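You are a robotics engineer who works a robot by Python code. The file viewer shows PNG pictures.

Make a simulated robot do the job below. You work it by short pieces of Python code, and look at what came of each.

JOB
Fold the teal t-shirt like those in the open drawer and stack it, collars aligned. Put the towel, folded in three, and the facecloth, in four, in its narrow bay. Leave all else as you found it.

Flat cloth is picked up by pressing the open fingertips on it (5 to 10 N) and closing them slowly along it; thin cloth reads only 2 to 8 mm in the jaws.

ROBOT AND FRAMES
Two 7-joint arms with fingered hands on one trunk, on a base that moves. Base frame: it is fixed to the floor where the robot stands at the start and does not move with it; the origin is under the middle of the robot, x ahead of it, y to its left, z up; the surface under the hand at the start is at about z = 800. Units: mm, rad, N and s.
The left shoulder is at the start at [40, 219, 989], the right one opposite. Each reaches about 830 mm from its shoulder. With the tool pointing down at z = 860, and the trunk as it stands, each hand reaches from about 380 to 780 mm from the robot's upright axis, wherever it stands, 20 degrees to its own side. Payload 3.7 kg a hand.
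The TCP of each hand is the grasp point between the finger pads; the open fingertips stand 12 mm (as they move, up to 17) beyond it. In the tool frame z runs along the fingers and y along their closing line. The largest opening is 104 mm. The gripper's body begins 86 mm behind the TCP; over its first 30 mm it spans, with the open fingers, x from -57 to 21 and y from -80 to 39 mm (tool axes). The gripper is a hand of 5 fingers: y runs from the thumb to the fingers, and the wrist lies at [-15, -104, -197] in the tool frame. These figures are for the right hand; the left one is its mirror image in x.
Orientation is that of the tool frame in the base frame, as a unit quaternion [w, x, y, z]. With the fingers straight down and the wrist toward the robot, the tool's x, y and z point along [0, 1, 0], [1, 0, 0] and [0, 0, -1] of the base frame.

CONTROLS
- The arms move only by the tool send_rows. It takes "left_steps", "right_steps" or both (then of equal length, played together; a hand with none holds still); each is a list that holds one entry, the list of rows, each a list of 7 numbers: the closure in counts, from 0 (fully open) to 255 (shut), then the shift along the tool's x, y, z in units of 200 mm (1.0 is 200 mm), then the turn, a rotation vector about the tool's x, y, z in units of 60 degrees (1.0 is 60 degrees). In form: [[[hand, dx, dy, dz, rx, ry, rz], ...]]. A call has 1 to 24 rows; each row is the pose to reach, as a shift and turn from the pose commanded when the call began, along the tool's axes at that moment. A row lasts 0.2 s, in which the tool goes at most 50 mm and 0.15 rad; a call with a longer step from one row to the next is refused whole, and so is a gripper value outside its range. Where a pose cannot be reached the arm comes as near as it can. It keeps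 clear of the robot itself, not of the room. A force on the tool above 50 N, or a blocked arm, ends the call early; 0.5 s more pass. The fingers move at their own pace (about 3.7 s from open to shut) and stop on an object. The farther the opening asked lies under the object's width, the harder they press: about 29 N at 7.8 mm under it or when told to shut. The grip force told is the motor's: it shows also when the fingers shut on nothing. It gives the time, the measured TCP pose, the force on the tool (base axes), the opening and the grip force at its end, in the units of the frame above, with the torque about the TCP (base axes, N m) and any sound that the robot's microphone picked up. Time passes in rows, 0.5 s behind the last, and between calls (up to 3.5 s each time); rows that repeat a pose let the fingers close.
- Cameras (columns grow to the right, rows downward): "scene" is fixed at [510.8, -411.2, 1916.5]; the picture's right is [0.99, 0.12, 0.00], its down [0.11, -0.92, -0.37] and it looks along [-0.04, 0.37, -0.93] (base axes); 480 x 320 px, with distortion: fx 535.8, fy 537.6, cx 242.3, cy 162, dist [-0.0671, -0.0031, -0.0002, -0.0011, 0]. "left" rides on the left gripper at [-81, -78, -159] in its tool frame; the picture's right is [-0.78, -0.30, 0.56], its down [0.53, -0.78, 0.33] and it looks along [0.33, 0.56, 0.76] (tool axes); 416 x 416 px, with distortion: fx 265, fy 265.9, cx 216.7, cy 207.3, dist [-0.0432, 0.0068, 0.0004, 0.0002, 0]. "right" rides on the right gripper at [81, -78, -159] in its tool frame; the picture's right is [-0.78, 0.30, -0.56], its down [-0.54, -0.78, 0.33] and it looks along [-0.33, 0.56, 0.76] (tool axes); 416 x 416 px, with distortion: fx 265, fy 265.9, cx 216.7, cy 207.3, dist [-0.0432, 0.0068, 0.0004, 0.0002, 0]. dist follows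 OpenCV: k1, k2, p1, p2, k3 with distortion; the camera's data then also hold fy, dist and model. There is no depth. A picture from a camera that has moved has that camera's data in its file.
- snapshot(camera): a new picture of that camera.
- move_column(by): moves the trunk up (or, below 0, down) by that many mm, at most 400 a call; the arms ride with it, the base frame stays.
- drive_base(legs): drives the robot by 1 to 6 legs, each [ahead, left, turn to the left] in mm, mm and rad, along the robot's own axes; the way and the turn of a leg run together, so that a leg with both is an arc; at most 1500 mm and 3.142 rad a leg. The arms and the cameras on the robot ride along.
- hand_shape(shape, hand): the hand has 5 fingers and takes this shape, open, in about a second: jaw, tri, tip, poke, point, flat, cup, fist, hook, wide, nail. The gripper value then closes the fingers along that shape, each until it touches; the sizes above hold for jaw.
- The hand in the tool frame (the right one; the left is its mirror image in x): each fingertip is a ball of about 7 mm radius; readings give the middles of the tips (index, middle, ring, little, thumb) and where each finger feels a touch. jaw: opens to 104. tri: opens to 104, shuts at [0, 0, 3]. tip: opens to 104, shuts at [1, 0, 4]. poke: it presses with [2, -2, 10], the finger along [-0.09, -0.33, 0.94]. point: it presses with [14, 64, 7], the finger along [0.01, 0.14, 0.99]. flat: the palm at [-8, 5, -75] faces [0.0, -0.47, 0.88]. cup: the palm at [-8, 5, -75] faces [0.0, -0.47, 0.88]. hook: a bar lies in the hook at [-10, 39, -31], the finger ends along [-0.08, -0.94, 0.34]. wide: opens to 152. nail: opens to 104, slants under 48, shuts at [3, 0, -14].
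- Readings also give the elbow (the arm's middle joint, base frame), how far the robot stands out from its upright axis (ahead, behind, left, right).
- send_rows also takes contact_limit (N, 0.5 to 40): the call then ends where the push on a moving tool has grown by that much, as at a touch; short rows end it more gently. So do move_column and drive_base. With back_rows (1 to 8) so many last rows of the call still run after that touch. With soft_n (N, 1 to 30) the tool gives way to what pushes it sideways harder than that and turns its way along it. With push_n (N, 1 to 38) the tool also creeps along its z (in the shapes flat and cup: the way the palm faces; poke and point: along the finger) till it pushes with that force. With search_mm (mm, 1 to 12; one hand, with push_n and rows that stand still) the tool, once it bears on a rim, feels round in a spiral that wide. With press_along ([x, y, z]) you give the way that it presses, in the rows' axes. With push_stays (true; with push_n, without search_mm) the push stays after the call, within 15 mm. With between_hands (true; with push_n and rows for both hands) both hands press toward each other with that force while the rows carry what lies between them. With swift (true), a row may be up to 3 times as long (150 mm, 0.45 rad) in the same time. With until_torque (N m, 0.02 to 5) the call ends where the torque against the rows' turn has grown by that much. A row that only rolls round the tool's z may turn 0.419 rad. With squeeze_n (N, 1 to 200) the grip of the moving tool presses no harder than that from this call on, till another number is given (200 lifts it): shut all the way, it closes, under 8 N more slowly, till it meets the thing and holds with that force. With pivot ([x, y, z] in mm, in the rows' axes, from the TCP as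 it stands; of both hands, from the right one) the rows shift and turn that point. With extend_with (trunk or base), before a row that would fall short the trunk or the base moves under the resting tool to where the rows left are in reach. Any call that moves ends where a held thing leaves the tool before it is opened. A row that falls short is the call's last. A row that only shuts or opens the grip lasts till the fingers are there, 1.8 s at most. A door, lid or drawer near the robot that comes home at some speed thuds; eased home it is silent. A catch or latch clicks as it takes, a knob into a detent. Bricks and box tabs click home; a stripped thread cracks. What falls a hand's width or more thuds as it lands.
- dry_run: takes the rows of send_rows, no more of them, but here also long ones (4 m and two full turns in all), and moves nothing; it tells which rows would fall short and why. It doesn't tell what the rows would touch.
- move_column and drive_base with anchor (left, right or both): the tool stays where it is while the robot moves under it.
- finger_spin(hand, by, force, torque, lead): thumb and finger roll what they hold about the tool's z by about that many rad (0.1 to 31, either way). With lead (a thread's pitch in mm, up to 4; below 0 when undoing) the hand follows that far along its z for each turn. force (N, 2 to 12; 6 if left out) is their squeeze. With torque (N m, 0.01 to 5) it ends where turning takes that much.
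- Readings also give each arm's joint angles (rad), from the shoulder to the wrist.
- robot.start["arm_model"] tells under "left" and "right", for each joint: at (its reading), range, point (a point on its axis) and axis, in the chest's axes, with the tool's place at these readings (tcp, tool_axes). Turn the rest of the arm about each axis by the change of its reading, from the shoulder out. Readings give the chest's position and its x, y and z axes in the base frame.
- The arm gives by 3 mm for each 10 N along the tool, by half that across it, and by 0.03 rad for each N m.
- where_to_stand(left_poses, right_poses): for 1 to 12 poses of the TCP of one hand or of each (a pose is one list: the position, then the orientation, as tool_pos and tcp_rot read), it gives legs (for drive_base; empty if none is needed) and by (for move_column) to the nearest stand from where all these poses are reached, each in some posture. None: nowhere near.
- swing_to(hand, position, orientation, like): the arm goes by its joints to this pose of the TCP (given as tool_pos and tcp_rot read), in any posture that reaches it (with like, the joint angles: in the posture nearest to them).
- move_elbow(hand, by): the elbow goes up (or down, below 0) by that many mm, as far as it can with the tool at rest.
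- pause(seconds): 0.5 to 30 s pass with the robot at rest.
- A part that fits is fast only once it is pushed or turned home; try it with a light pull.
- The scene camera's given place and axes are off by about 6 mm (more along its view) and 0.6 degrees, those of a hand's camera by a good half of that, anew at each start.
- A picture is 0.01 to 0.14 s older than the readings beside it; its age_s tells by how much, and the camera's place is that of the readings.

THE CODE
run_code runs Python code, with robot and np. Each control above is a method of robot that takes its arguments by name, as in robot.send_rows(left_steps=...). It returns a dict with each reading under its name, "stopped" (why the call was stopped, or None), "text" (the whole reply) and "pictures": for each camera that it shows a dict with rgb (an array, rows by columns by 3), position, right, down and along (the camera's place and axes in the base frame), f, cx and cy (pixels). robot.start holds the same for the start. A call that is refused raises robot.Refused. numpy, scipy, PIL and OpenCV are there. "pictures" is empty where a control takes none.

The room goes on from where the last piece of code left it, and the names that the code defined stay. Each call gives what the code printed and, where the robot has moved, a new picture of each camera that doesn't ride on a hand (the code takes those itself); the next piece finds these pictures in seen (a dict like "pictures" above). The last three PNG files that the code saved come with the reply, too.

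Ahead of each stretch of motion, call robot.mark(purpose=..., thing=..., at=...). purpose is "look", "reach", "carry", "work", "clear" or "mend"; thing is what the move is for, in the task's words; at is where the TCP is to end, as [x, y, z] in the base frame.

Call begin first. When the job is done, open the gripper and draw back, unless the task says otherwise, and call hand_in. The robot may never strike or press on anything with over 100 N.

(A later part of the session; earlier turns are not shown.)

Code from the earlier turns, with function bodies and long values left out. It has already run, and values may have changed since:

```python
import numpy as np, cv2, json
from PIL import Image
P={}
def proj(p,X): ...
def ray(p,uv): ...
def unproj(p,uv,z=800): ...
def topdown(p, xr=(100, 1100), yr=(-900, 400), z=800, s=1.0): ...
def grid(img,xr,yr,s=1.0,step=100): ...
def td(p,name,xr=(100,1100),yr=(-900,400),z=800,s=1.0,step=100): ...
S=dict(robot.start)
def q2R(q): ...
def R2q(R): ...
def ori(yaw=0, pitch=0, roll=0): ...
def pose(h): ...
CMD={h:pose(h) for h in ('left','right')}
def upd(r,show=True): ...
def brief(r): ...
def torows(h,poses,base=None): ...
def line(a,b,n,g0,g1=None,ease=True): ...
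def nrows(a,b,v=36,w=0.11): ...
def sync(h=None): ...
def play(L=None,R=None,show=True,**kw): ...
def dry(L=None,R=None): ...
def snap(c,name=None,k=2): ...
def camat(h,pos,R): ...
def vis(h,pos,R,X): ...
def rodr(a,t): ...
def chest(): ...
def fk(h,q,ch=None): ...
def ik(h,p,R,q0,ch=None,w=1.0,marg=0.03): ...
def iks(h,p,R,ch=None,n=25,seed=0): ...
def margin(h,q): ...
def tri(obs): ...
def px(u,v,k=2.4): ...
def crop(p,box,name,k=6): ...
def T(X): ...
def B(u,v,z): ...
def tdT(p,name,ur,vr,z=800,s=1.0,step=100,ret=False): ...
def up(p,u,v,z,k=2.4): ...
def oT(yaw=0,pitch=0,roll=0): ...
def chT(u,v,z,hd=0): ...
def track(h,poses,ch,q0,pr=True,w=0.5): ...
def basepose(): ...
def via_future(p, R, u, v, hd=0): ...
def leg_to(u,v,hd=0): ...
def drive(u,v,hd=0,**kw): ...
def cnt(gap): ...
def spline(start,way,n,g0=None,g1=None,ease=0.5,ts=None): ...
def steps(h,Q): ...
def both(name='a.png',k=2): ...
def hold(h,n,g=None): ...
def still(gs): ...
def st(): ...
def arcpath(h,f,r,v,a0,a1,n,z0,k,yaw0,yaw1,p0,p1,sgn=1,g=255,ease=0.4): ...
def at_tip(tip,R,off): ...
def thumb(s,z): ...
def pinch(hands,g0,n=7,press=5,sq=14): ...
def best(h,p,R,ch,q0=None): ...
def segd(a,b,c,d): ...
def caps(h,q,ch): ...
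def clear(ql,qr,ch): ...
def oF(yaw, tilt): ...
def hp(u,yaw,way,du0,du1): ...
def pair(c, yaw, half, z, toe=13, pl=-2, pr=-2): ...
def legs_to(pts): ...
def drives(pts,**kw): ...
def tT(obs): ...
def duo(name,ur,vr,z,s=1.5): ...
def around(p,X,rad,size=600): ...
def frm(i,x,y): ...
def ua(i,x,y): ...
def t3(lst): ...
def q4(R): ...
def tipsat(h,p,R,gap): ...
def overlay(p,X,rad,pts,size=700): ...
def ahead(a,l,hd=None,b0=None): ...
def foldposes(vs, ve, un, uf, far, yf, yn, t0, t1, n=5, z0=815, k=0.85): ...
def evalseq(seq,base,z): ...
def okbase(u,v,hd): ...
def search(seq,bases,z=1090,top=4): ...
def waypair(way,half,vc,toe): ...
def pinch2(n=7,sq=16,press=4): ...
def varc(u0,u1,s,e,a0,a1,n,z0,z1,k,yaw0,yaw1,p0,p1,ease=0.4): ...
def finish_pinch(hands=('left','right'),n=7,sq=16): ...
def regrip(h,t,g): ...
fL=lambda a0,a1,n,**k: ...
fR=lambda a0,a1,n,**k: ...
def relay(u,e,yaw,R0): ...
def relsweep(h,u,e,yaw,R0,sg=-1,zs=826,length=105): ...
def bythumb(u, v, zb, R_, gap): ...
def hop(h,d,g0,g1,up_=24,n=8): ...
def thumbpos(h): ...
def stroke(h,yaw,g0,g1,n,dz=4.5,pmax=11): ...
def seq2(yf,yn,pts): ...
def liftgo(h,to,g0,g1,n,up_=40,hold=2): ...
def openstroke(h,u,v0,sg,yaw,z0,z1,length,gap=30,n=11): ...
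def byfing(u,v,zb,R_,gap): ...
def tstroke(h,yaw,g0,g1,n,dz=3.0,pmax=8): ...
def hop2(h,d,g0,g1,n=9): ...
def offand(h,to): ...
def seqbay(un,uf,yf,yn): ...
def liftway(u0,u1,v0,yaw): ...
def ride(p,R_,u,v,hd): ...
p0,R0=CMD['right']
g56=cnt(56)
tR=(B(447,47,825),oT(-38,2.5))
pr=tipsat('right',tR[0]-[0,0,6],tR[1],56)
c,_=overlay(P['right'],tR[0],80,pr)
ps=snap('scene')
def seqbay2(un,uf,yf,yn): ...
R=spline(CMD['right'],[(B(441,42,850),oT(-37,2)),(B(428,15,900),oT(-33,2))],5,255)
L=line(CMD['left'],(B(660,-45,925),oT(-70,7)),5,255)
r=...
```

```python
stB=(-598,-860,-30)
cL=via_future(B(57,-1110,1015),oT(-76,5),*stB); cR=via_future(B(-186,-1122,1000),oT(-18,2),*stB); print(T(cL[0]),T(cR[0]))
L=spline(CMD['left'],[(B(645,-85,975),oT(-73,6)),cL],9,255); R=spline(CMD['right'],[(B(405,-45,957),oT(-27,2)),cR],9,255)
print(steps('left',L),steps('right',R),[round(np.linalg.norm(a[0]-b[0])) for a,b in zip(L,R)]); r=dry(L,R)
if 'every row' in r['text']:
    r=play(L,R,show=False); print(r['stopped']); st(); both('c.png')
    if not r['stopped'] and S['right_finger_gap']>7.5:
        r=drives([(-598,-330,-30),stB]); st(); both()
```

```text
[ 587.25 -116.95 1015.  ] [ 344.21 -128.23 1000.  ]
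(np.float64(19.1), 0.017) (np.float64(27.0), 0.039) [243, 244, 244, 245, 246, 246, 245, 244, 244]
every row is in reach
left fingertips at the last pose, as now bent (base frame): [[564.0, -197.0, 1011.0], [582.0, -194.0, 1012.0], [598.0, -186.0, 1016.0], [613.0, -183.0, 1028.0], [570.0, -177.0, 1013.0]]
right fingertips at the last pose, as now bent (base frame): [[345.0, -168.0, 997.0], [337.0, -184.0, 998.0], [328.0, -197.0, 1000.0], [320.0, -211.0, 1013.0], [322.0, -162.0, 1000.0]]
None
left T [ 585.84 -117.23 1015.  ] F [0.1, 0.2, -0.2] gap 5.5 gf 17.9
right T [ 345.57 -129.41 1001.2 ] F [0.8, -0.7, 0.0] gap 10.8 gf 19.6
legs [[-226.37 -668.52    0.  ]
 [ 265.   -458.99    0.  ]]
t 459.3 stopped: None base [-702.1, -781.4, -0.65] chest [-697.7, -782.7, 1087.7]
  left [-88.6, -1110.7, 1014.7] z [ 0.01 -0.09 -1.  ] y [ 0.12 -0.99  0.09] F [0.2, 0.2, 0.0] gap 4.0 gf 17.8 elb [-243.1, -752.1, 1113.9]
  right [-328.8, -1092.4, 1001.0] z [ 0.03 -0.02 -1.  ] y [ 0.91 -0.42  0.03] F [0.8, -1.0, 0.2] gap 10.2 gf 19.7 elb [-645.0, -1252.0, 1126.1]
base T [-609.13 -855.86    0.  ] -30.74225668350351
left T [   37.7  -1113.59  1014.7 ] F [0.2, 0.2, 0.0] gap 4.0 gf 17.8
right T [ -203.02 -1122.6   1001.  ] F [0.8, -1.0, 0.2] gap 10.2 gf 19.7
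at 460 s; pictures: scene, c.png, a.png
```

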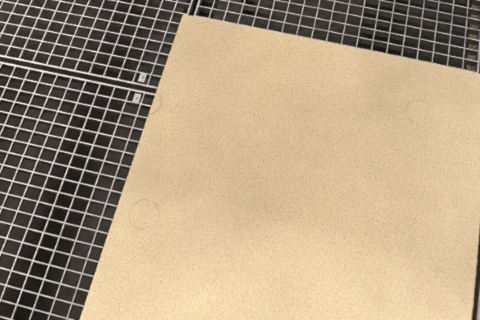

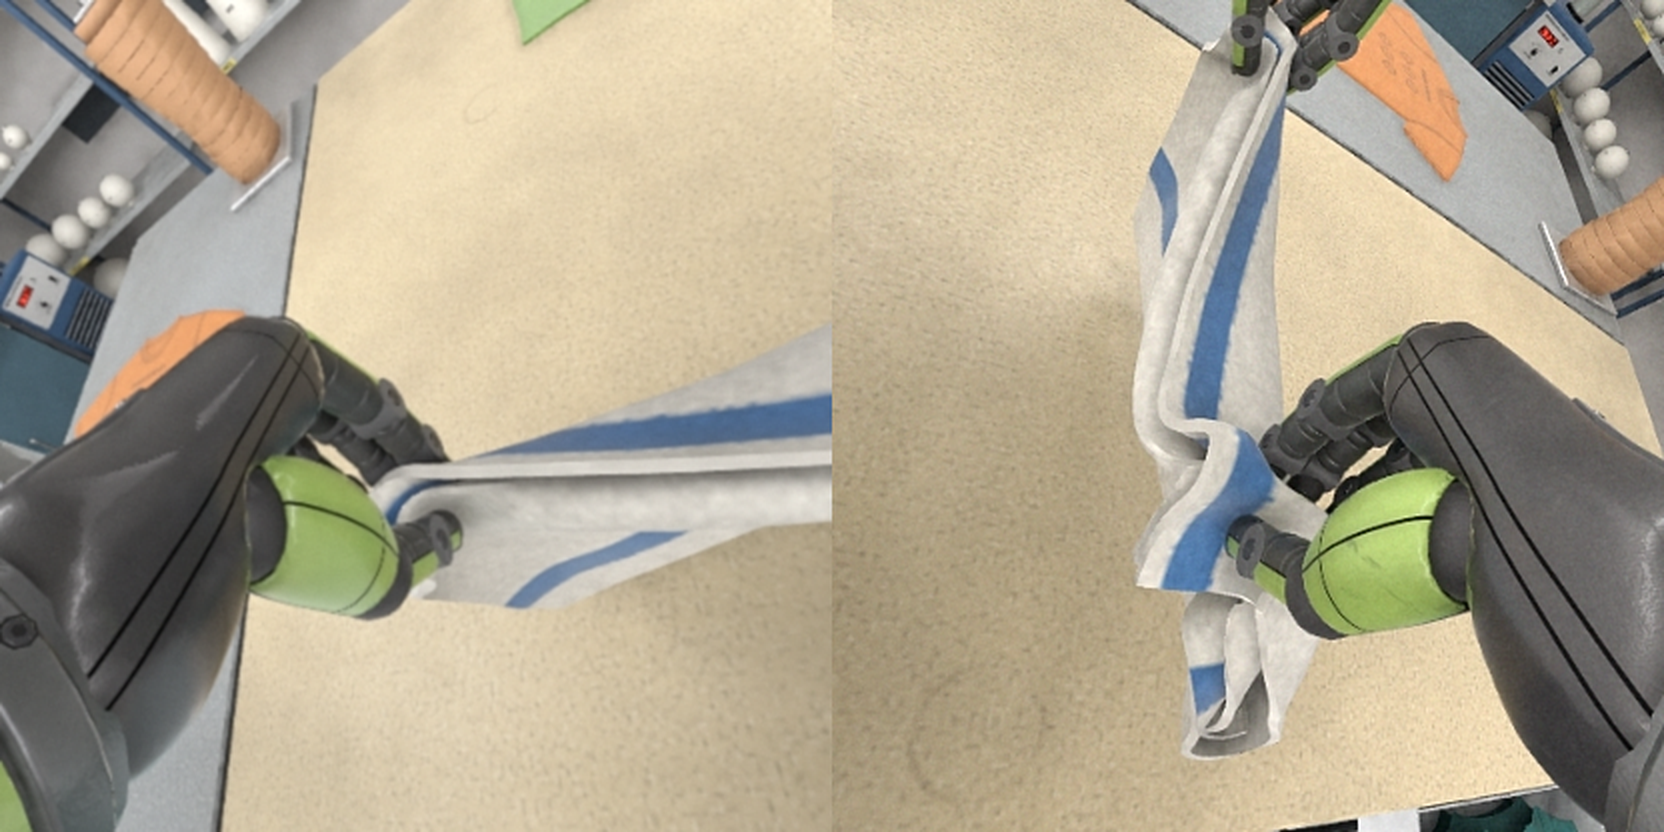

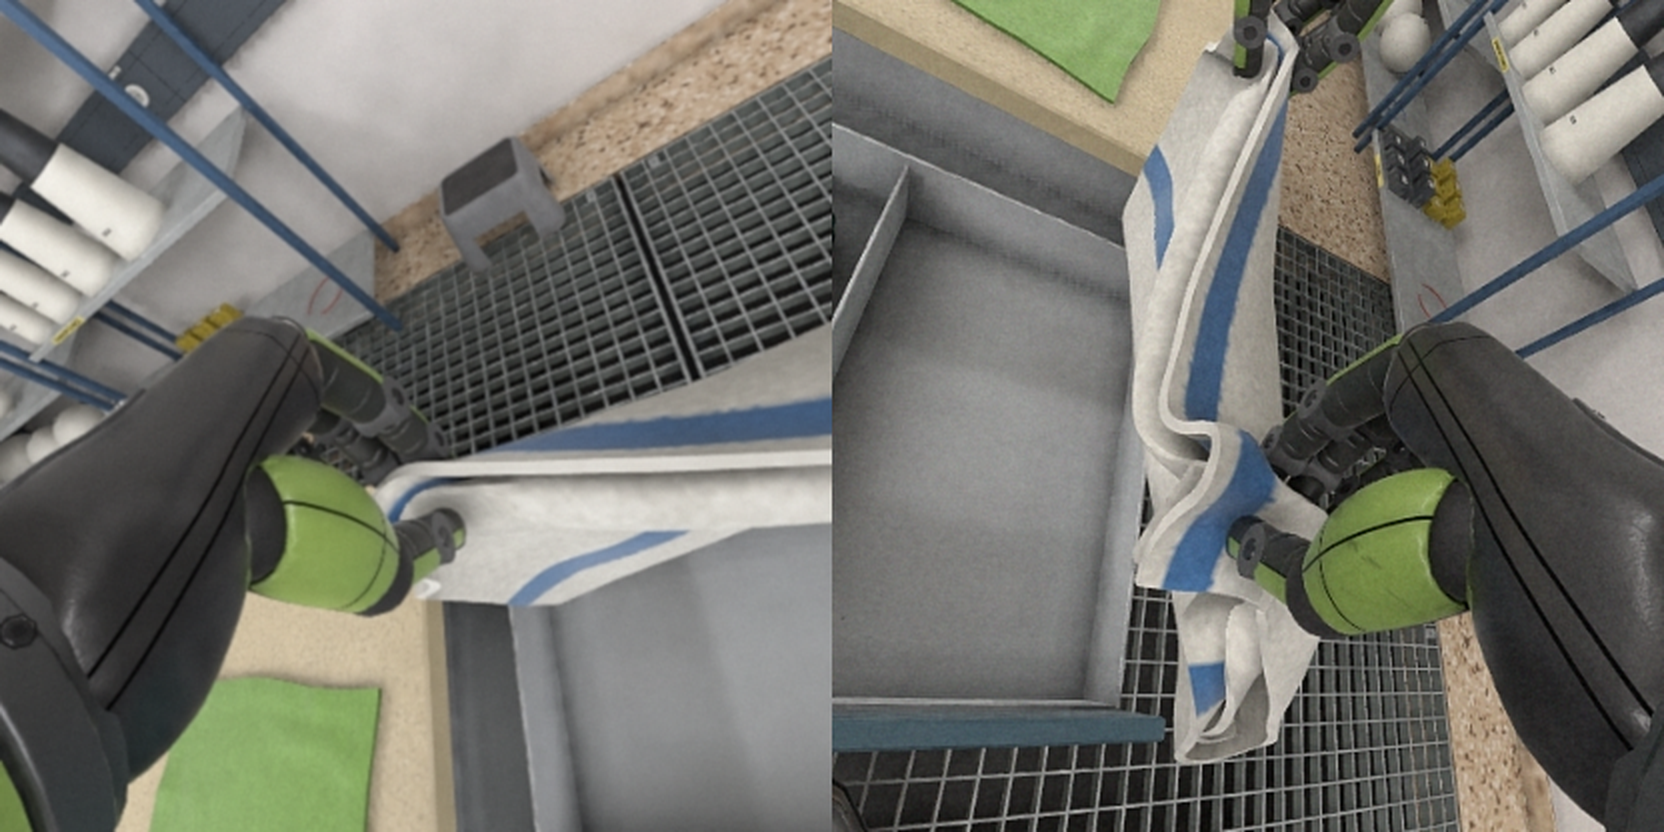

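```python
pr=P['right']; pl=P['left']; print(T(pr['position']),T(pl['position']))
crop(pr,(0,40,200,400),'b.png',4)
f=lambda x,y,z: np.round(up(pr,x-832,y,z,2))
print('right wall top',f(1118,705,700),f(1140,520,700),f(1146,480,700))
for z in (600,610,620): print('junction',z,f(1085,698,z),f(1107,450,z),f(1120,310,z),'div foot',f(905,218,z),f(835,372,z))
print('divider top',f(908,165,690),f(833,330,690),'rear top',f(833,128,700),f(1122,243,700),'panel',f(833,705,764),f(1160,717,764),f(833,725,764))
print('L rear top',np.round(up(pl,512,610,700,2)),np.round(up(pl,540,830,700,2)),'rear foot',np.round(up(pl,555,610,610,2)),np.round(up(pl,580,830,610,2)))
print('hang bottom N',tT([(pr,px(1185-832,762,2))]) if False else [np.round(f(1185,762,z)) for z in (830,860)],[np.round(f(1277,742,z)) for z in (830,860)],[np.round(f(1125,215,z)) for z in (850,880)])
```

```text
[ -256.59 -1017.29  1157.4 ] [  -63.23 -1041.25  1166.5 ]
right wall top [ -279. -1192.   700.] [ -129. -1192.   700.] [  -90. -1193.   700.]
junction 600 [ -278. -1197.   600.] [  -29. -1181.   600.] [  160. -1168.   600.] div foot [ 173. -922.  600.] [ -19. -921.  600.]
junction 610 [ -278. -1194.   610.] [  -33. -1178.   610.] [  153. -1165.   610.] div foot [ 166. -924.  610.] [ -24. -923.  610.]
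junction 620 [ -278. -1190.   620.] [  -37. -1175.   620.] [  145. -1163.   620.] div foot [ 158. -925.  620.] [ -28. -925.  620.]
divider top [ 164. -922.  690.] [ -24. -924.  690.] rear top [ 160. -864.  700.] [  173. -1130.   700.] panel [ -278. -1006.   764.] [ -284. -1200.   764.] [ -287. -1009.   764.]
L rear top [  174. -1144.   700.] [ 175. -975.  700.] rear foot [  169. -1154.   610.] [ 181. -962.  610.]
hang bottom N [array([ -303., -1188.,   830.]), array([ -299., -1172.,   860.])] [array([ -295., -1255.,   830.]), array([ -292., -1233.,   860.])] [array([   60., -1091.,   850.]), array([   29., -1084.,   880.])]
at 460 s; pictures: b.png
```

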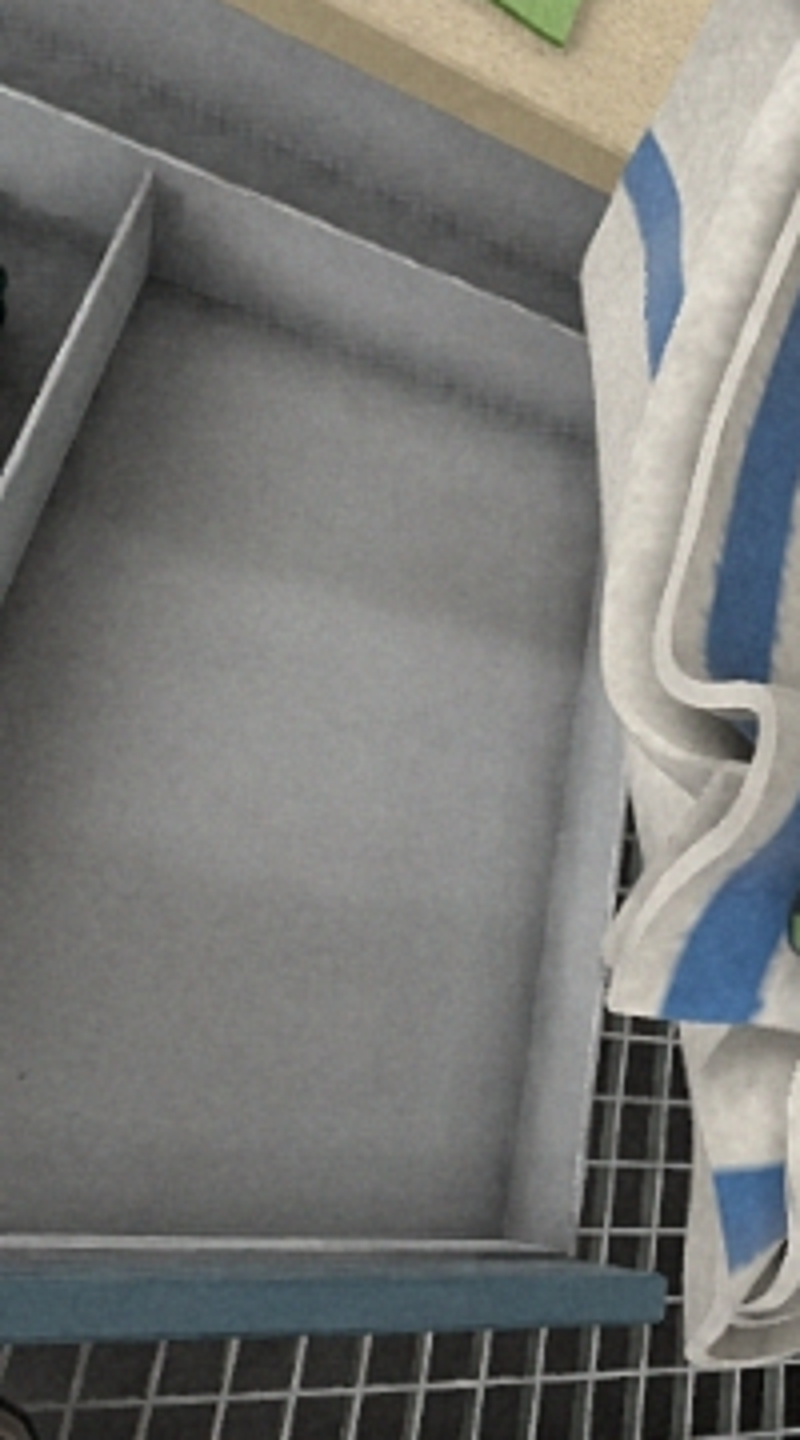

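```python
L=line(CMD['left'],(B(62,-1145,1005),oT(-78,5)),4,255); R=line(CMD['right'],(B(-176,-1098,992),oT(-22,2)),4,255)
r=dry(L,R)
if 'every row' in r['text']:
    r=play(L,R,show=False); print(r['stopped'])
    if not r['stopped']: r=drive(-584,-858,-30.7)
    if not r['stopped']: r=upd(robot.move_column(by=-120)); sync()
    st(); both()
```

```text
left hand would fall short: row 4 (row 4: the arm is stretched; short by 9.0 mm and 0.0 rad; the last pose is in reach with the trunk moved by 100.0 mm; with extend_with the robot looks for a place from which the rows are in reach)
left fingertips at the last pose, as now bent (base frame): [[-74.0, -1157.0, 1001.0], [-56.0, -1154.0, 1001.0], [-40.0, -1145.0, 1005.0], [-25.0, -1143.0, 1017.0], [-69.0, -1136.0, 1002.0]]
right fingertips at the last pose, as now bent (base frame): [[-282.0, -1074.0, 988.0], [-292.0, -1087.0, 989.0], [-304.0, -1100.0, 991.0], [-311.0, -1113.0, 1004.0], [-304.0, -1063.0, 990.0]]
at 461 s; pictures: scene
```

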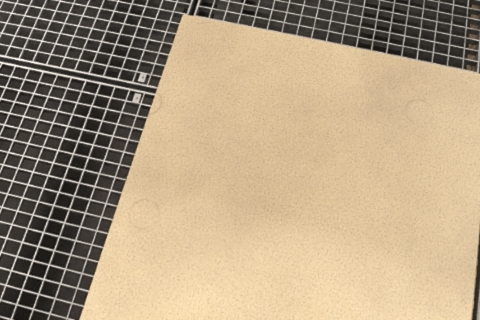

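```python
sq_=[((B(85,-1150,885),oT(-76,8)),(B(-153,-1098,872),oT(-20,2))),((B(85,-1155,795),oT(-76,10)),(B(-153,-1102,785),oT(-20,2))),((B(85,-1075,745),oT(-76,14)),(B(-156,-1060,725),oT(-16,2))),((B(85,-995,642),oT(-76,20)),(B(-158,-1012,640),oT(-12,2)))]
for b_ in [(-584,-900,-30),(-584,-930,-28),(-580,-900,-34)]:
    for z in (965,930): print(b_,z,[evalseq([q],b_,z)[:3] for q in sq_])
print(S['stands out'])
```

```text
(-584, -900, -30) 965 [(0.0, 99, 156), (0.0, 107, 152), (0.0, 124, 139), (0.0, 141, 119)]
(-584, -900, -30) 930 [(0.0, 91, 157), (0.0, 107, 155), (0.0, 124, 141), (0.0, 141, 119)]
(-584, -930, -28) 965 [(0.0, 99, 146), (0.0, 106, 147), (0.0, 124, 128), (0.0, 141, 107)]
(-584, -930, -28) 930 [(0.0, 94, 146), (0.0, 107, 148), (0.0, 124, 128), (0.0, 141, 107)]
(-580, -900, -34) 965 [(0.0, 110, 155), (0.0, 107, 152), (0.0, 124, 135), (0.0, 141, 110)]
(-580, -900, -34) 930 [(0.0, 109, 155), (0.0, 107, 154), (0.0, 124, 135), (0.0, 141, 110)]
[740.0, 380.0, 370.0, 410.0]
at 461 s; pictures: none, as the robot has not moved
```

```python
r=drive(-585,-895,-30.7)
if not r['stopped']:
    L=line(CMD['left'],(B(85,-1145,1008),oT(-76,8)),4,255); R=line(CMD['right'],(B(-153,-1098,996),oT(-22,2)),4,255)
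    r=dry(L,R)
    if 'every row' in r['text']:
        r=play(L,R,show=False); print(r['stopped'])
        if not r['stopped']: r=upd(robot.move_column(by=-125)); sync()
st(); both()
```

```text
leg [ 40.74 -21.32   0.  ]
t 462.2 stopped: None base [-683.5, -821.6, -0.648] chest [-676.3, -824.9, 1087.7]
  left [-66.7, -1152.1, 1014.7] z [ 0.01 -0.09 -1.  ] y [ 0.12 -0.99  0.09] F [0.3, 0.1, -0.2] gap 4.0 gf 18.3 elb [-222.0, -793.1, 1114.2]
  right [-307.2, -1133.8, 1000.8] z [ 0.03 -0.02 -1.  ] y [ 0.91 -0.42  0.03] F [0.6, -0.8, 0.5] gap 10.2 gf 20.1 elb [-623.0, -1293.9, 1125.9]
base T [-586.1  -893.69    0.  ] -30.627665124477343
every row is in reach
left fingertips at the last pose, as now bent (base frame): [[-51.0, -1160.0, 1005.0], [-33.0, -1157.0, 1004.0], [-17.0, -1147.0, 1008.0], [-3.0, -1143.0, 1020.0], [-47.0, -1139.0, 1005.0]]
right fingertips at the last pose, as now bent (base frame): [[-260.0, -1076.0, 992.0], [-269.0, -1089.0, 992.0], [-281.0, -1102.0, 995.0], [-289.0, -1115.0, 1008.0], [-282.0, -1066.0, 994.0]]
None
t 466.3 stopped: None base [-683.5, -821.5, -0.648] chest [-677.4, -823.0, 963.4]
  left [-46.3, -1145.6, 884.7] z [ 0.02 -0.14 -0.99] y [ 0.13 -0.98  0.14] F [0.0, 0.4, -0.2] gap 4.0 gf 18.5 elb [-220.0, -788.2, 983.0]
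  right [-276.3, -1072.6, 872.6] z [ 0.03 -0.02 -1.  ] y [ 0.88 -0.47  0.04] F [1.1, -0.9, 0.7] gap 10.2 gf 20.3 elb [-568.1, -1252.9, 1009.1]
left T [   83.68 -1143.48   884.7 ] F [0.0, 0.4, -0.2] gap 4.0 gf 18.5
right T [ -153.1  -1096.98   872.6 ] F [1.1, -0.9, 0.7] gap 10.2 gf 20.3
at 467 s; pictures: scene, a.png
```

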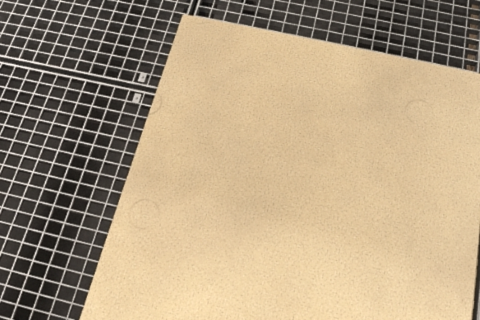

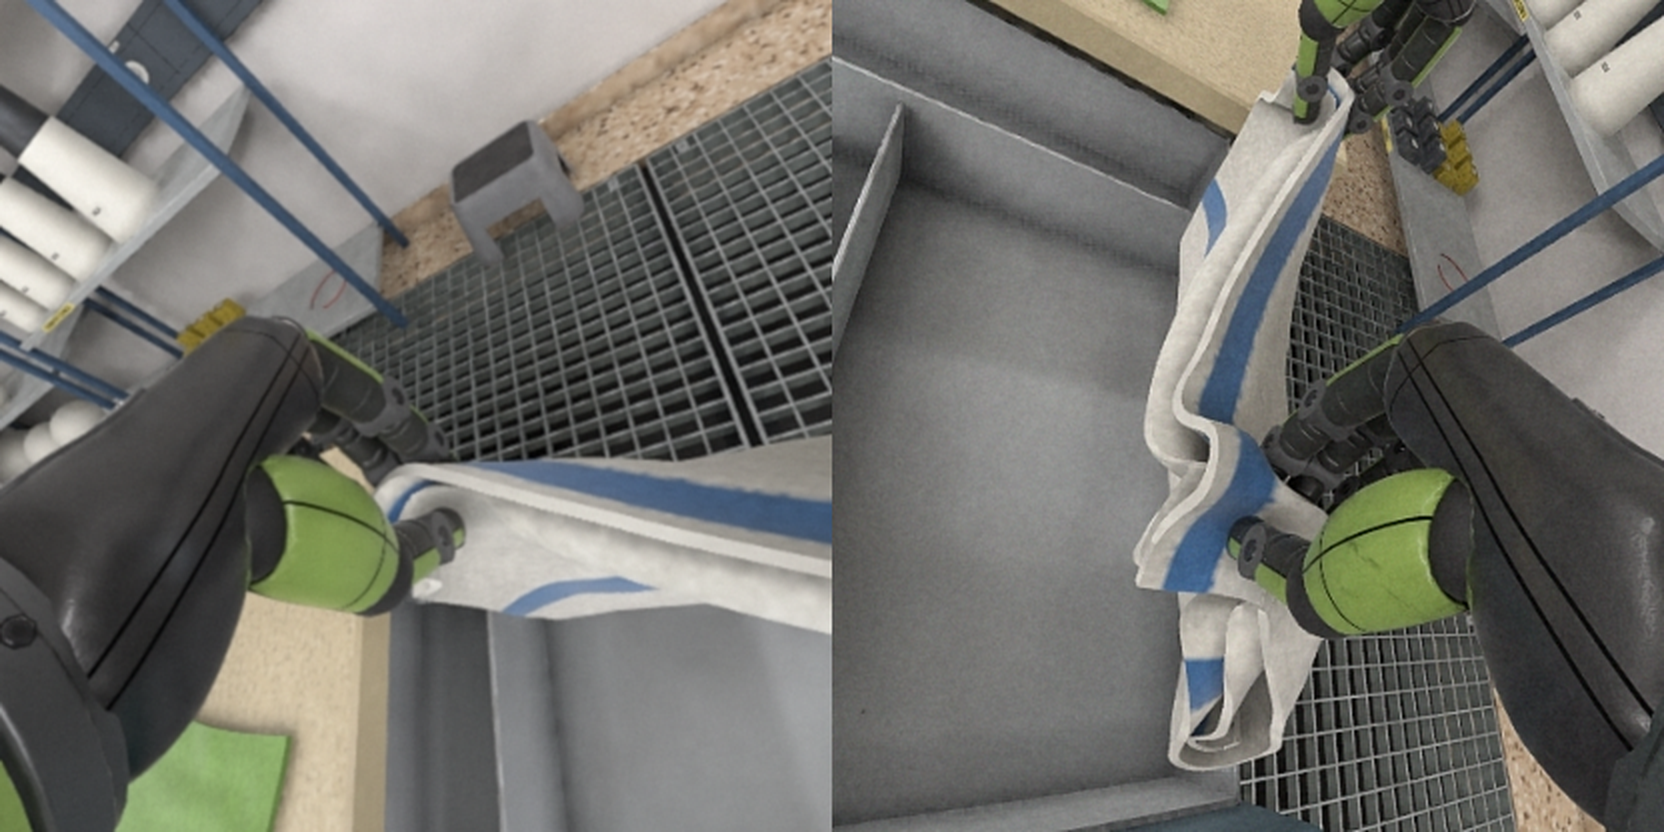

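```python
pr2=P['right']; pl2=P['left']
q=lambda x,y,o=0: px(x-o,y,2)
print('div foot',tT([(pr,q(905,218,832)),(pr2,q(899,176,832))]),'div top',tT([(pr,q(908,167,832)),(pr2,q(903,103,832))]))
print('floor speck',tT([(pr,px(22,1076+160,4)),(pr2,q(863,711,832))]))
print('near right floor corner',tT([(pr,q(1085,698,832)),(pr2,q(1180,772,832))]),'near right top',tT([(pr,q(1118,706,832)),(pr2,q(1238,803,832))]))
print('F',tT([(pl2,q(556,618)),(pr2,q(1182,240,832))]),'stripe far',tT([(pl2,q(507,612)),(pr2,q(1213,182,832))]))
for z in (740,760,780): print(z,np.round(up(pr2,1175-832,762,z,2)),np.round(up(pr2,1280-832,748,z,2)),np.round(up(pr2,1320-832,640,z,2)))
```

```text
div foot (array([ 155.91, -925.05,  622.89]), [0.8, 0.8]) div top (array([ 156.16, -923.53,  695.89]), [0.4, 0.4])
floor speck (array([-224.77, -989.88,  611.67]), [0.2, 0.2])
near right floor corner (array([ -276.9 , -1191.25,   619.41]), [1.1, 1.1]) near right top (array([ -280.59, -1189.75,   704.22]), [1.0, 1.0])
F (array([  121.64, -1138.63,   709.81]), [3.4, 3.4]) stripe far (array([  117.37, -1129.05,   780.25]), [3.4, 3.4])
740 [ -249. -1129.   740.] [ -250. -1196.   740.] [ -192. -1231.   740.]
760 [ -246. -1120.   760.] [ -246. -1182.   760.] [ -192. -1215.   760.]
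780 [ -242. -1110.   780.] [ -243. -1167.   780.] [ -193. -1198.   780.]
at 467 s; pictures: none, as the robot has not moved
```

```python
aL=(B(85,-1140,830),oT(-78,4)); aR=(B(-153,-1085,812),oF(-16,35))
L=line(CMD['left'],aL,7,255); R=spline(CMD['right'],[(B(-153,-1080,855),oF(-18,24)),aR],7,255,ts=[0,0.6,1])
print(steps('left',L),steps('right',R)); r=dry(L,R)
if 'every row' in r['text']:
    r=play(L,R,show=False); print(r['stopped']); st(); both()
```

```text
(np.float64(10.0), 0.014) (np.float64(17.1), 0.133)
every row is in reach
left fingertips at the last pose, as now bent (base frame): [[-49.0, -1156.0, 824.0], [-32.0, -1153.0, 824.0], [-15.0, -1144.0, 829.0], [-1.0, -1142.0, 841.0], [-44.0, -1136.0, 826.0]]
right fingertips at the last pose, as now bent (base frame): [[-258.0, -1060.0, 807.0], [-266.0, -1072.0, 799.0], [-276.0, -1085.0, 793.0], [-282.0, -1104.0, 795.0], [-281.0, -1055.0, 812.0]]
None
left T [   85.51 -1140.95   828.8 ] F [-1.0, 0.5, 0.0] gap 4.0 gf 17.6
right T [ -153.28 -1085.73   811.4 ] F [2.4, -1.7, -0.1] gap 9.6 gf 20.2
at 469 s; pictures: scene, a.png
```

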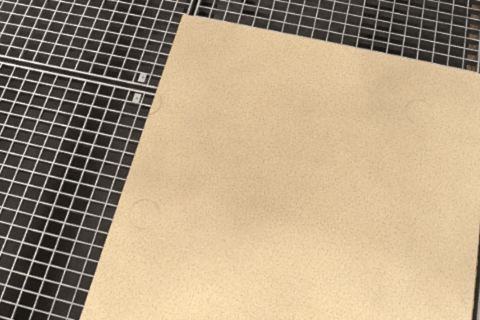

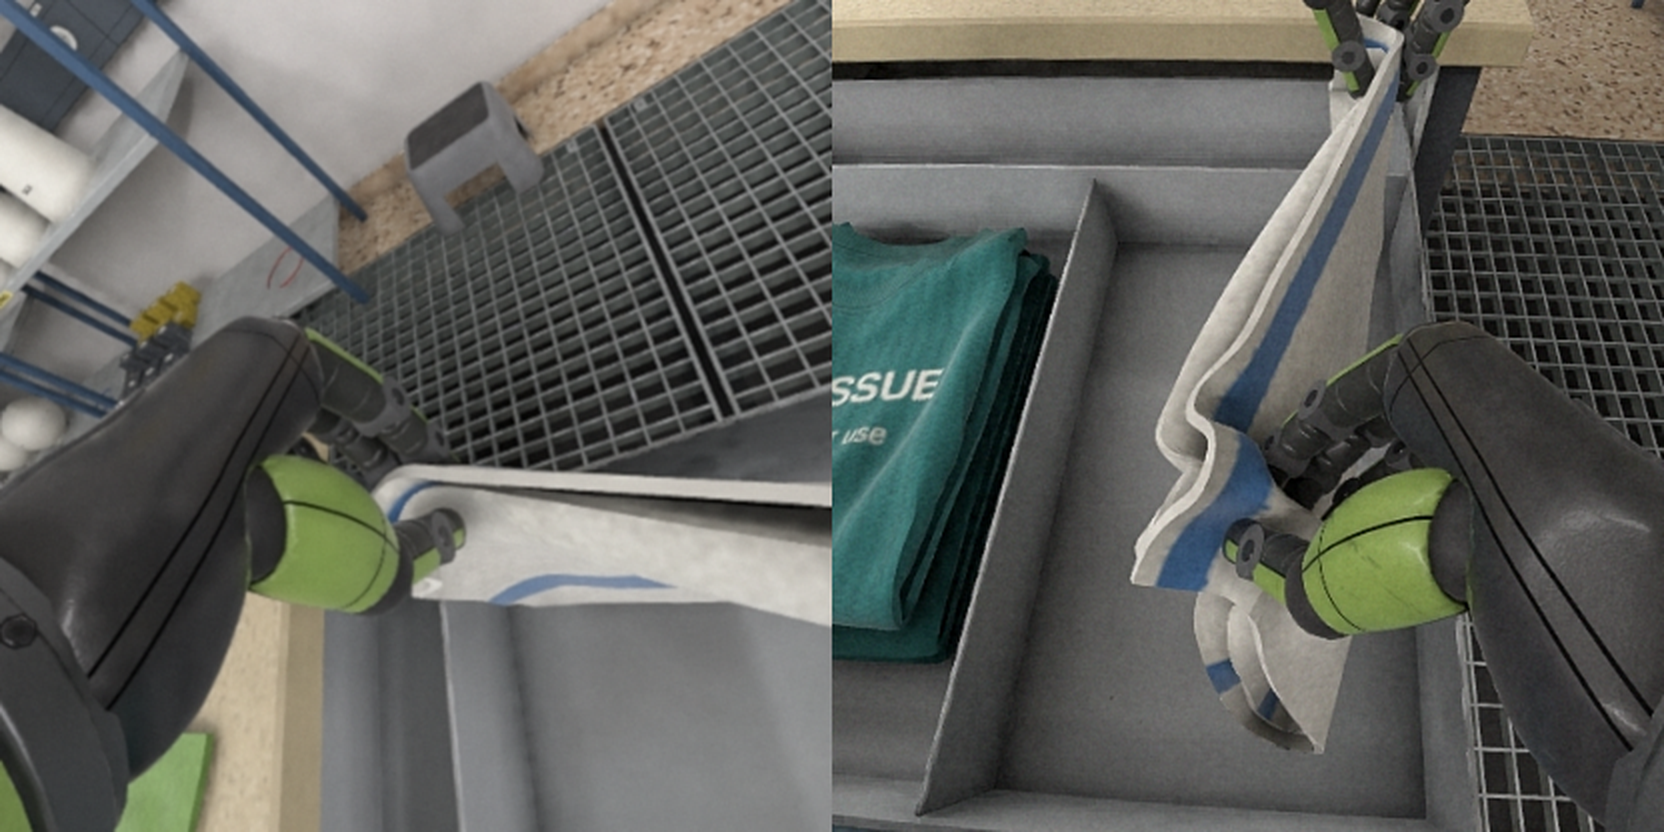

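```python
Lw=[(B(85,-1164,797),oT(-78,4)),(B(85,-1122,767),oT(-79,5)),(B(85,-1055,712),oT(-80,4)),(B(85,-1010,655),oT(-80,2))]
Rw=[(B(-152,-1136,778),oF(-14,33)),(B(-154,-1114,740),oF(-13,25)),(B(-156,-1062,694),oF(-12,10)),(B(-157,-1022,655),oT(-11,2))]
ts=[0,0.24,0.46,0.75,1]
L=spline(CMD['left'],Lw,16,255,ts=ts); R=spline(CMD['right'],Rw,16,255,ts=ts)
print(steps('left',L),steps('right',R),[round(np.linalg.norm(a[0]-b[0])) for a,b in zip(L,R)]); r=dry(L,R)
if 'every row' in r['text']:
    r=play(L,R,show=False); print(r['stopped']); st(); both()
```

```text
(np.float64(24.3), 0.009) (np.float64(19.6), 0.072) [244, 242, 241, 240, 239, 240, 240, 241, 241, 242, 242, 242, 242, 242, 242, 242]
every row is in reach
left fingertips at the last pose, as now bent (base frame): [[-36.0, -1025.0, 650.0], [-17.0, -1023.0, 650.0], [-1.0, -1015.0, 655.0], [14.0, -1013.0, 667.0], [-29.0, -1005.0, 653.0]]
right fingertips at the last pose, as now bent (base frame): [[-256.0, -997.0, 651.0], [-263.0, -1011.0, 652.0], [-272.0, -1026.0, 655.0], [-276.0, -1041.0, 667.0], [-279.0, -991.0, 652.0]]
None
left T [   84.86 -1008.07   655.3 ] F [0.2, -0.2, 0.1] gap 4.0 gf 17.8
right T [ -157.57 -1020.7    655.  ] F [0.7, -0.8, 0.7] gap 8.7 gf 20.1
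at 473 s; pictures: scene, a.png
```

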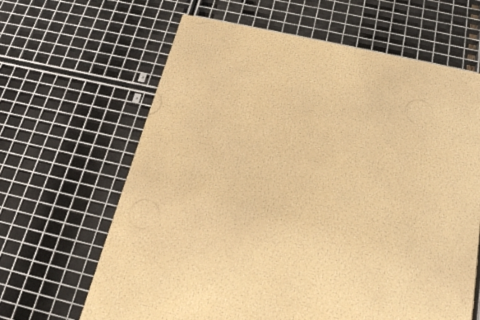

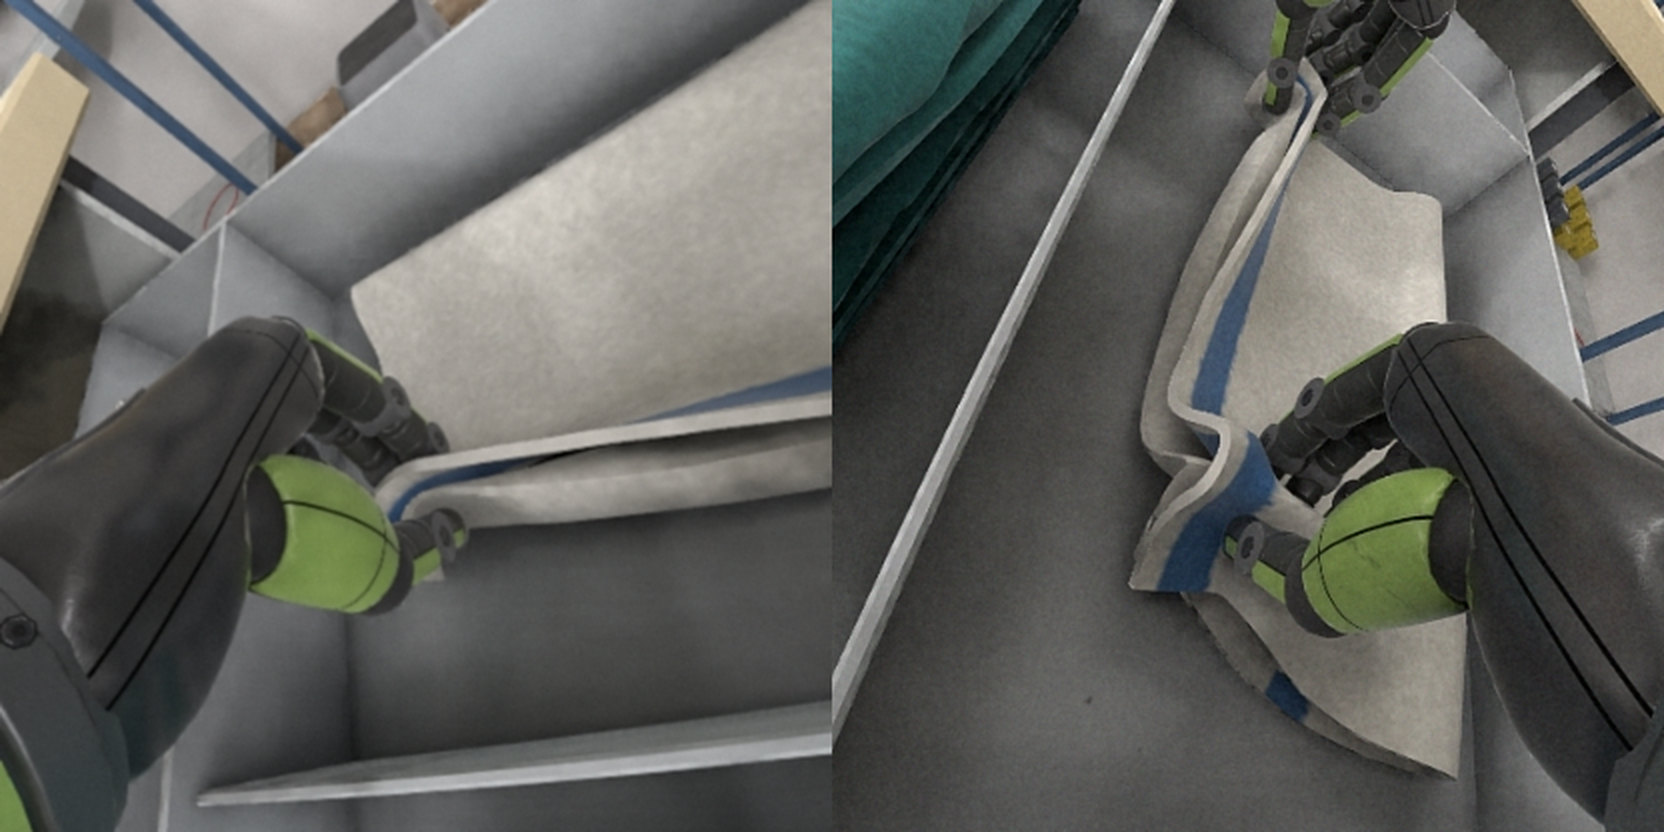

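```python
L=line(CMD['left'],(B(85,-1007,629),oT(-80,2)),4,255,ease=False); R=line(CMD['right'],(B(-157,-1016,627),oT(-11,2)),4,255,ease=False)
r=dry(L,R)
if 'every row' in r['text']:
    r=play(L,R,show=False,contact_limit=2.5); print(r['stopped']); st(); print(S['left_ft_torque'],S['right_ft_torque']); both()
```

```text
every row is in reach
left fingertips at the last pose, as now bent (base frame): [[-35.0, -1024.0, 624.0], [-17.0, -1022.0, 624.0], [0.0, -1014.0, 629.0], [15.0, -1012.0, 641.0], [-29.0, -1004.0, 626.0]]
right fingertips at the last pose, as now bent (base frame): [[-254.0, -990.0, 622.0], [-261.0, -1007.0, 623.0], [-271.0, -1021.0, 626.0], [-275.0, -1036.0, 639.0], [-277.0, -985.0, 624.0]]
stopped in row 4 (right hand): the force on the tool changed by as much as was asked; the commanded pose now lies on the row's line, as far along as the tool got
left T [   85.12 -1007.64   640.6 ] F [0.2, -0.1, 0.7] gap 4.0 gf 17.6
right T [ -156.68 -1017.88   640.7 ] F [1.0, -0.7, 2.2] gap 8.8 gf 19.9
[0.0, 0.03, -0.02] [0.12, 0.2, 0.04]
at 475 s; pictures: scene, a.png
```

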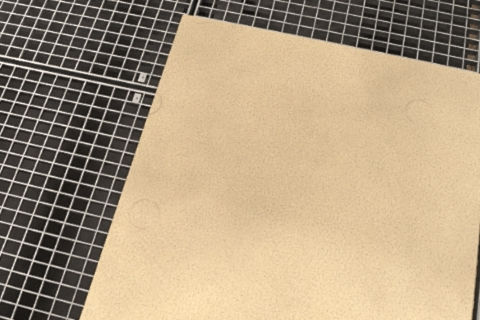

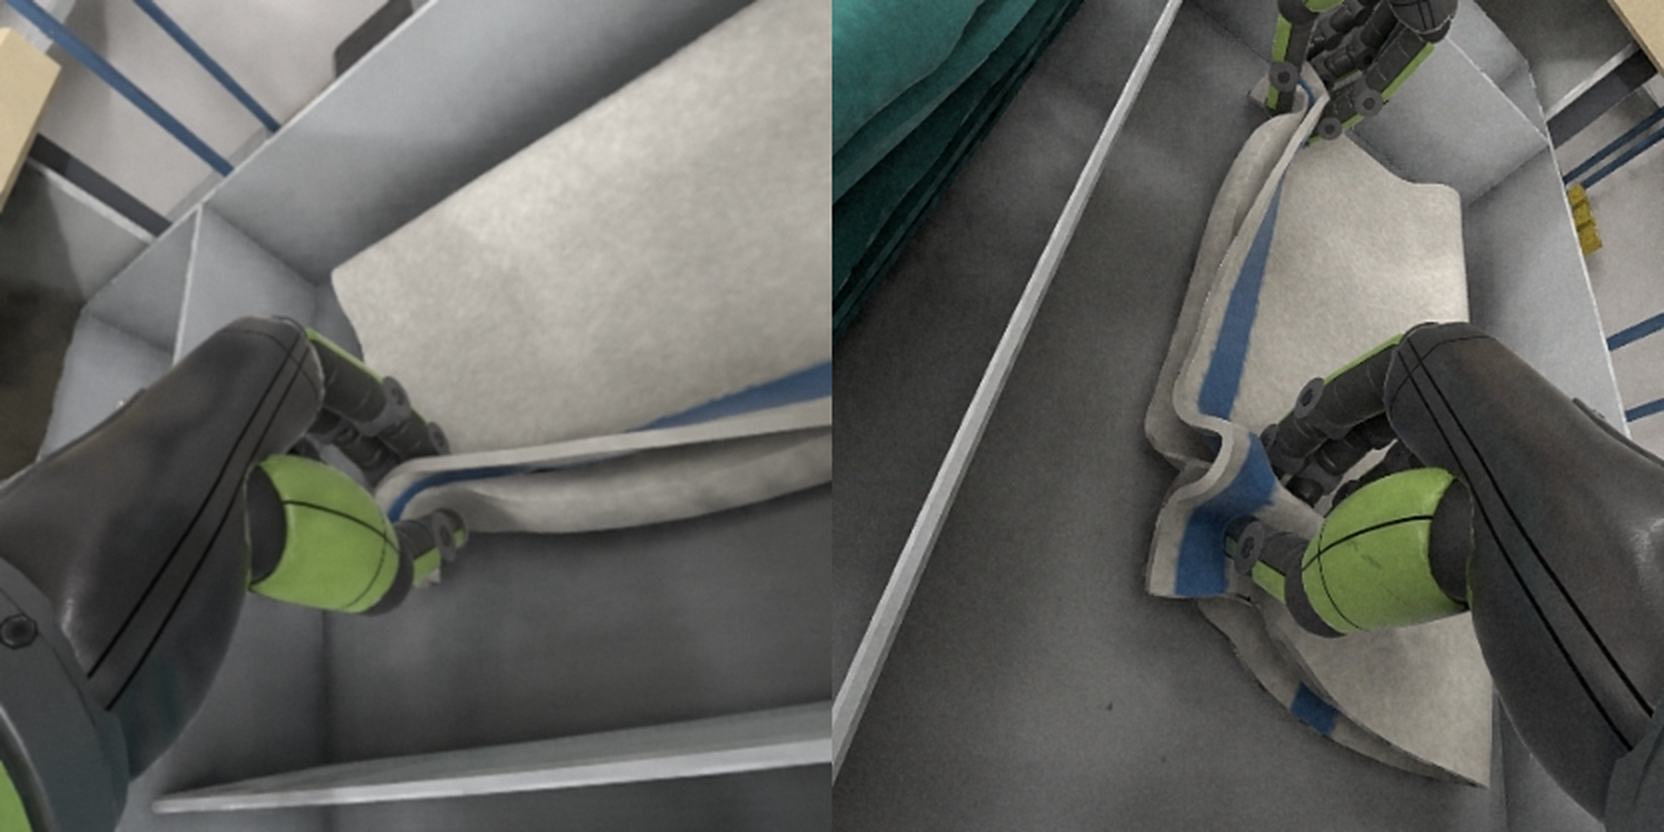

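```python
robot.mark(purpose='clear',thing='towel in the narrow bay',at=[float(x) for x in B(85,-1000,780)])
p0,R0=CMD['right']; y=R0.apply([0,1,0]); y[2]=0
R=[(p0+[0,0,-2]-y*18*i/10,R0,cnt(9+48*i/10)) for i in range(1,11)]+[(p0+[0,0,-2]-y*18,R0,cnt(57))]
pl0,Rl0=CMD['left']
L=[(pl0+[0,0,-2],Rl0,255)]*7+[(pl0+[0,0,-1],Rl0,cnt(x)) for x in (12,18,24,28)]
r=play(L,R,show=False); print(r['stopped']); st(); print(S['left_ft_torque'],S['right_ft_torque']); both()
```

```text
None
left T [   85.42 -1007.71   639.9 ] F [0.2, 0.2, 0.5] gap 29.2 gf 0.1
right T [ -174.4  -1015.17   638.7 ] F [0.9, -1.1, 1.3] gap 41.9 gf 3.5
[0.0, 0.03, -0.02] [0.14, 0.13, 0.07]
at 478 s; pictures: scene, a.png
```

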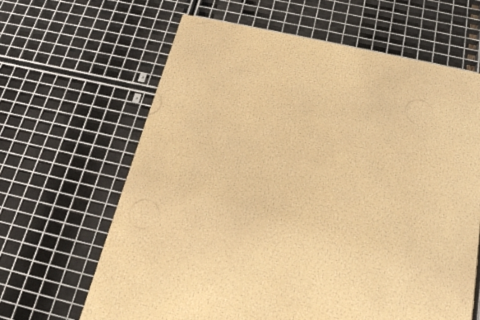

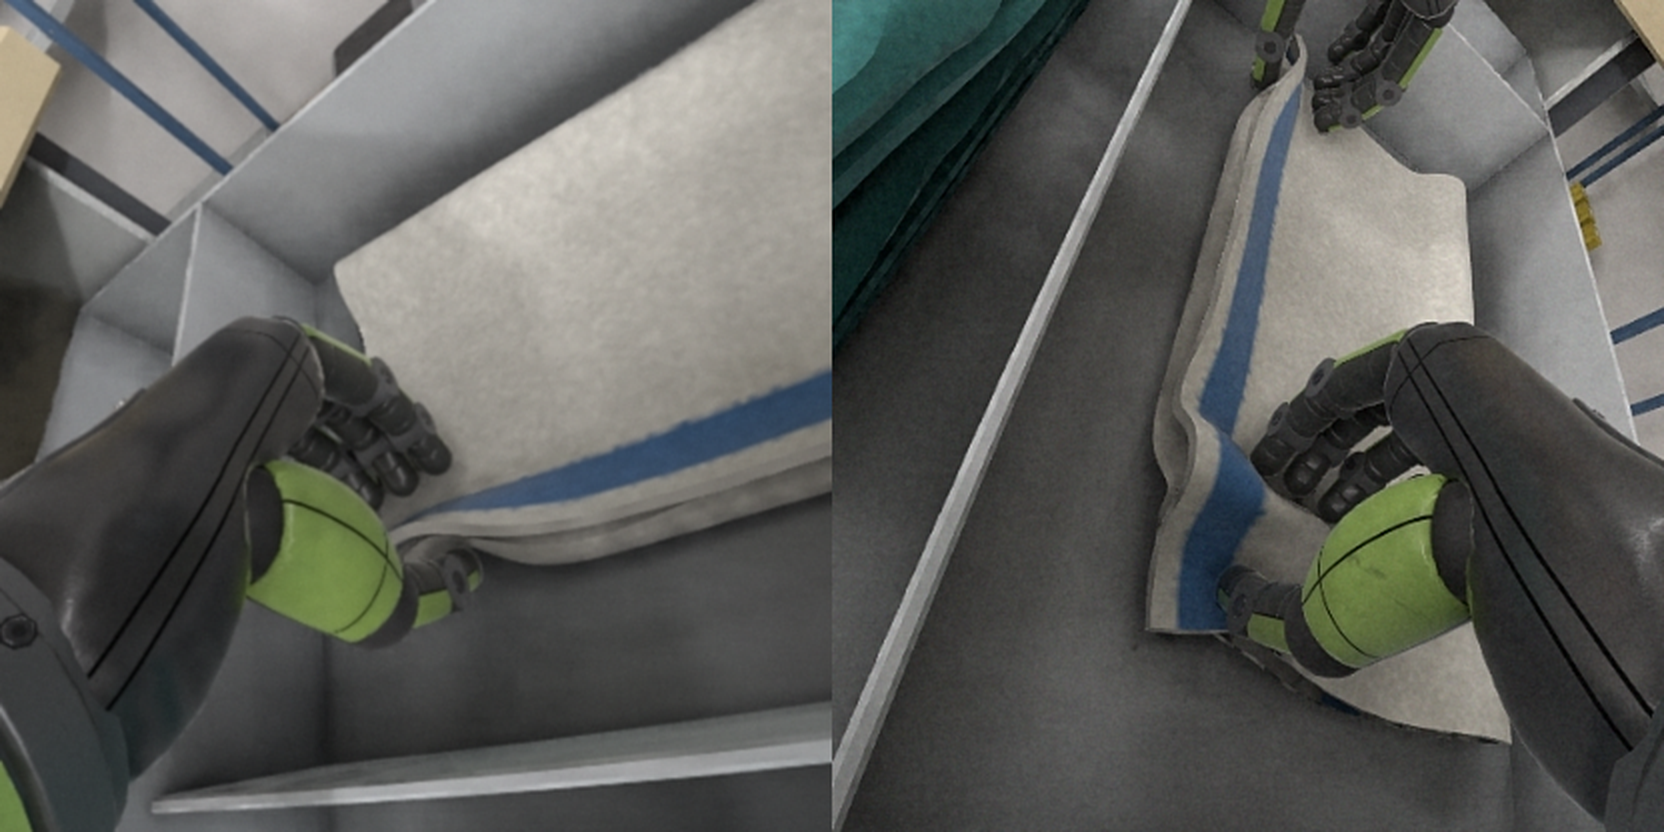

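```python
p0,R0=CMD['right']; y=R0.apply([0,1,0]); y[2]=0
R=[(p0+[0,0,-2]-y*6*i/5,R0,cnt(57+22*i/5)) for i in range(1,6)]+[(p0+[0,0,-2]-y*6,R0,cnt(79))]
pl0,Rl0=CMD['left']
L=[(pl0+B(0,2*i,4*i),Rl0,cnt(28+2.5*i)) for i in range(1,7)]
r=play(L,R,show=False); print(r['stopped']); st(); print(S['left_ft_torque'],S['right_ft_torque'],S['right_fingertips']); both()
```

```text
None
left T [  85.58 -995.81  663.7 ] F [0.1, -0.1, 0.1] gap 43.6 gf 0.1
right T [ -179.93 -1013.48   636.7 ] F [1.5, -1.1, 2.3] gap 52.5 gf 9.0
[0.01, 0.02, -0.01] [0.1, 0.14, 0.05] [[5.8, 35.6, 5.2], [-11.5, 40.5, 4.2], [-28.1, 43.3, 1.0], [-41.1, 40.9, -11.5], [1.5, -21.3, 2.6]]
at 481 s; pictures: scene, a.png
```

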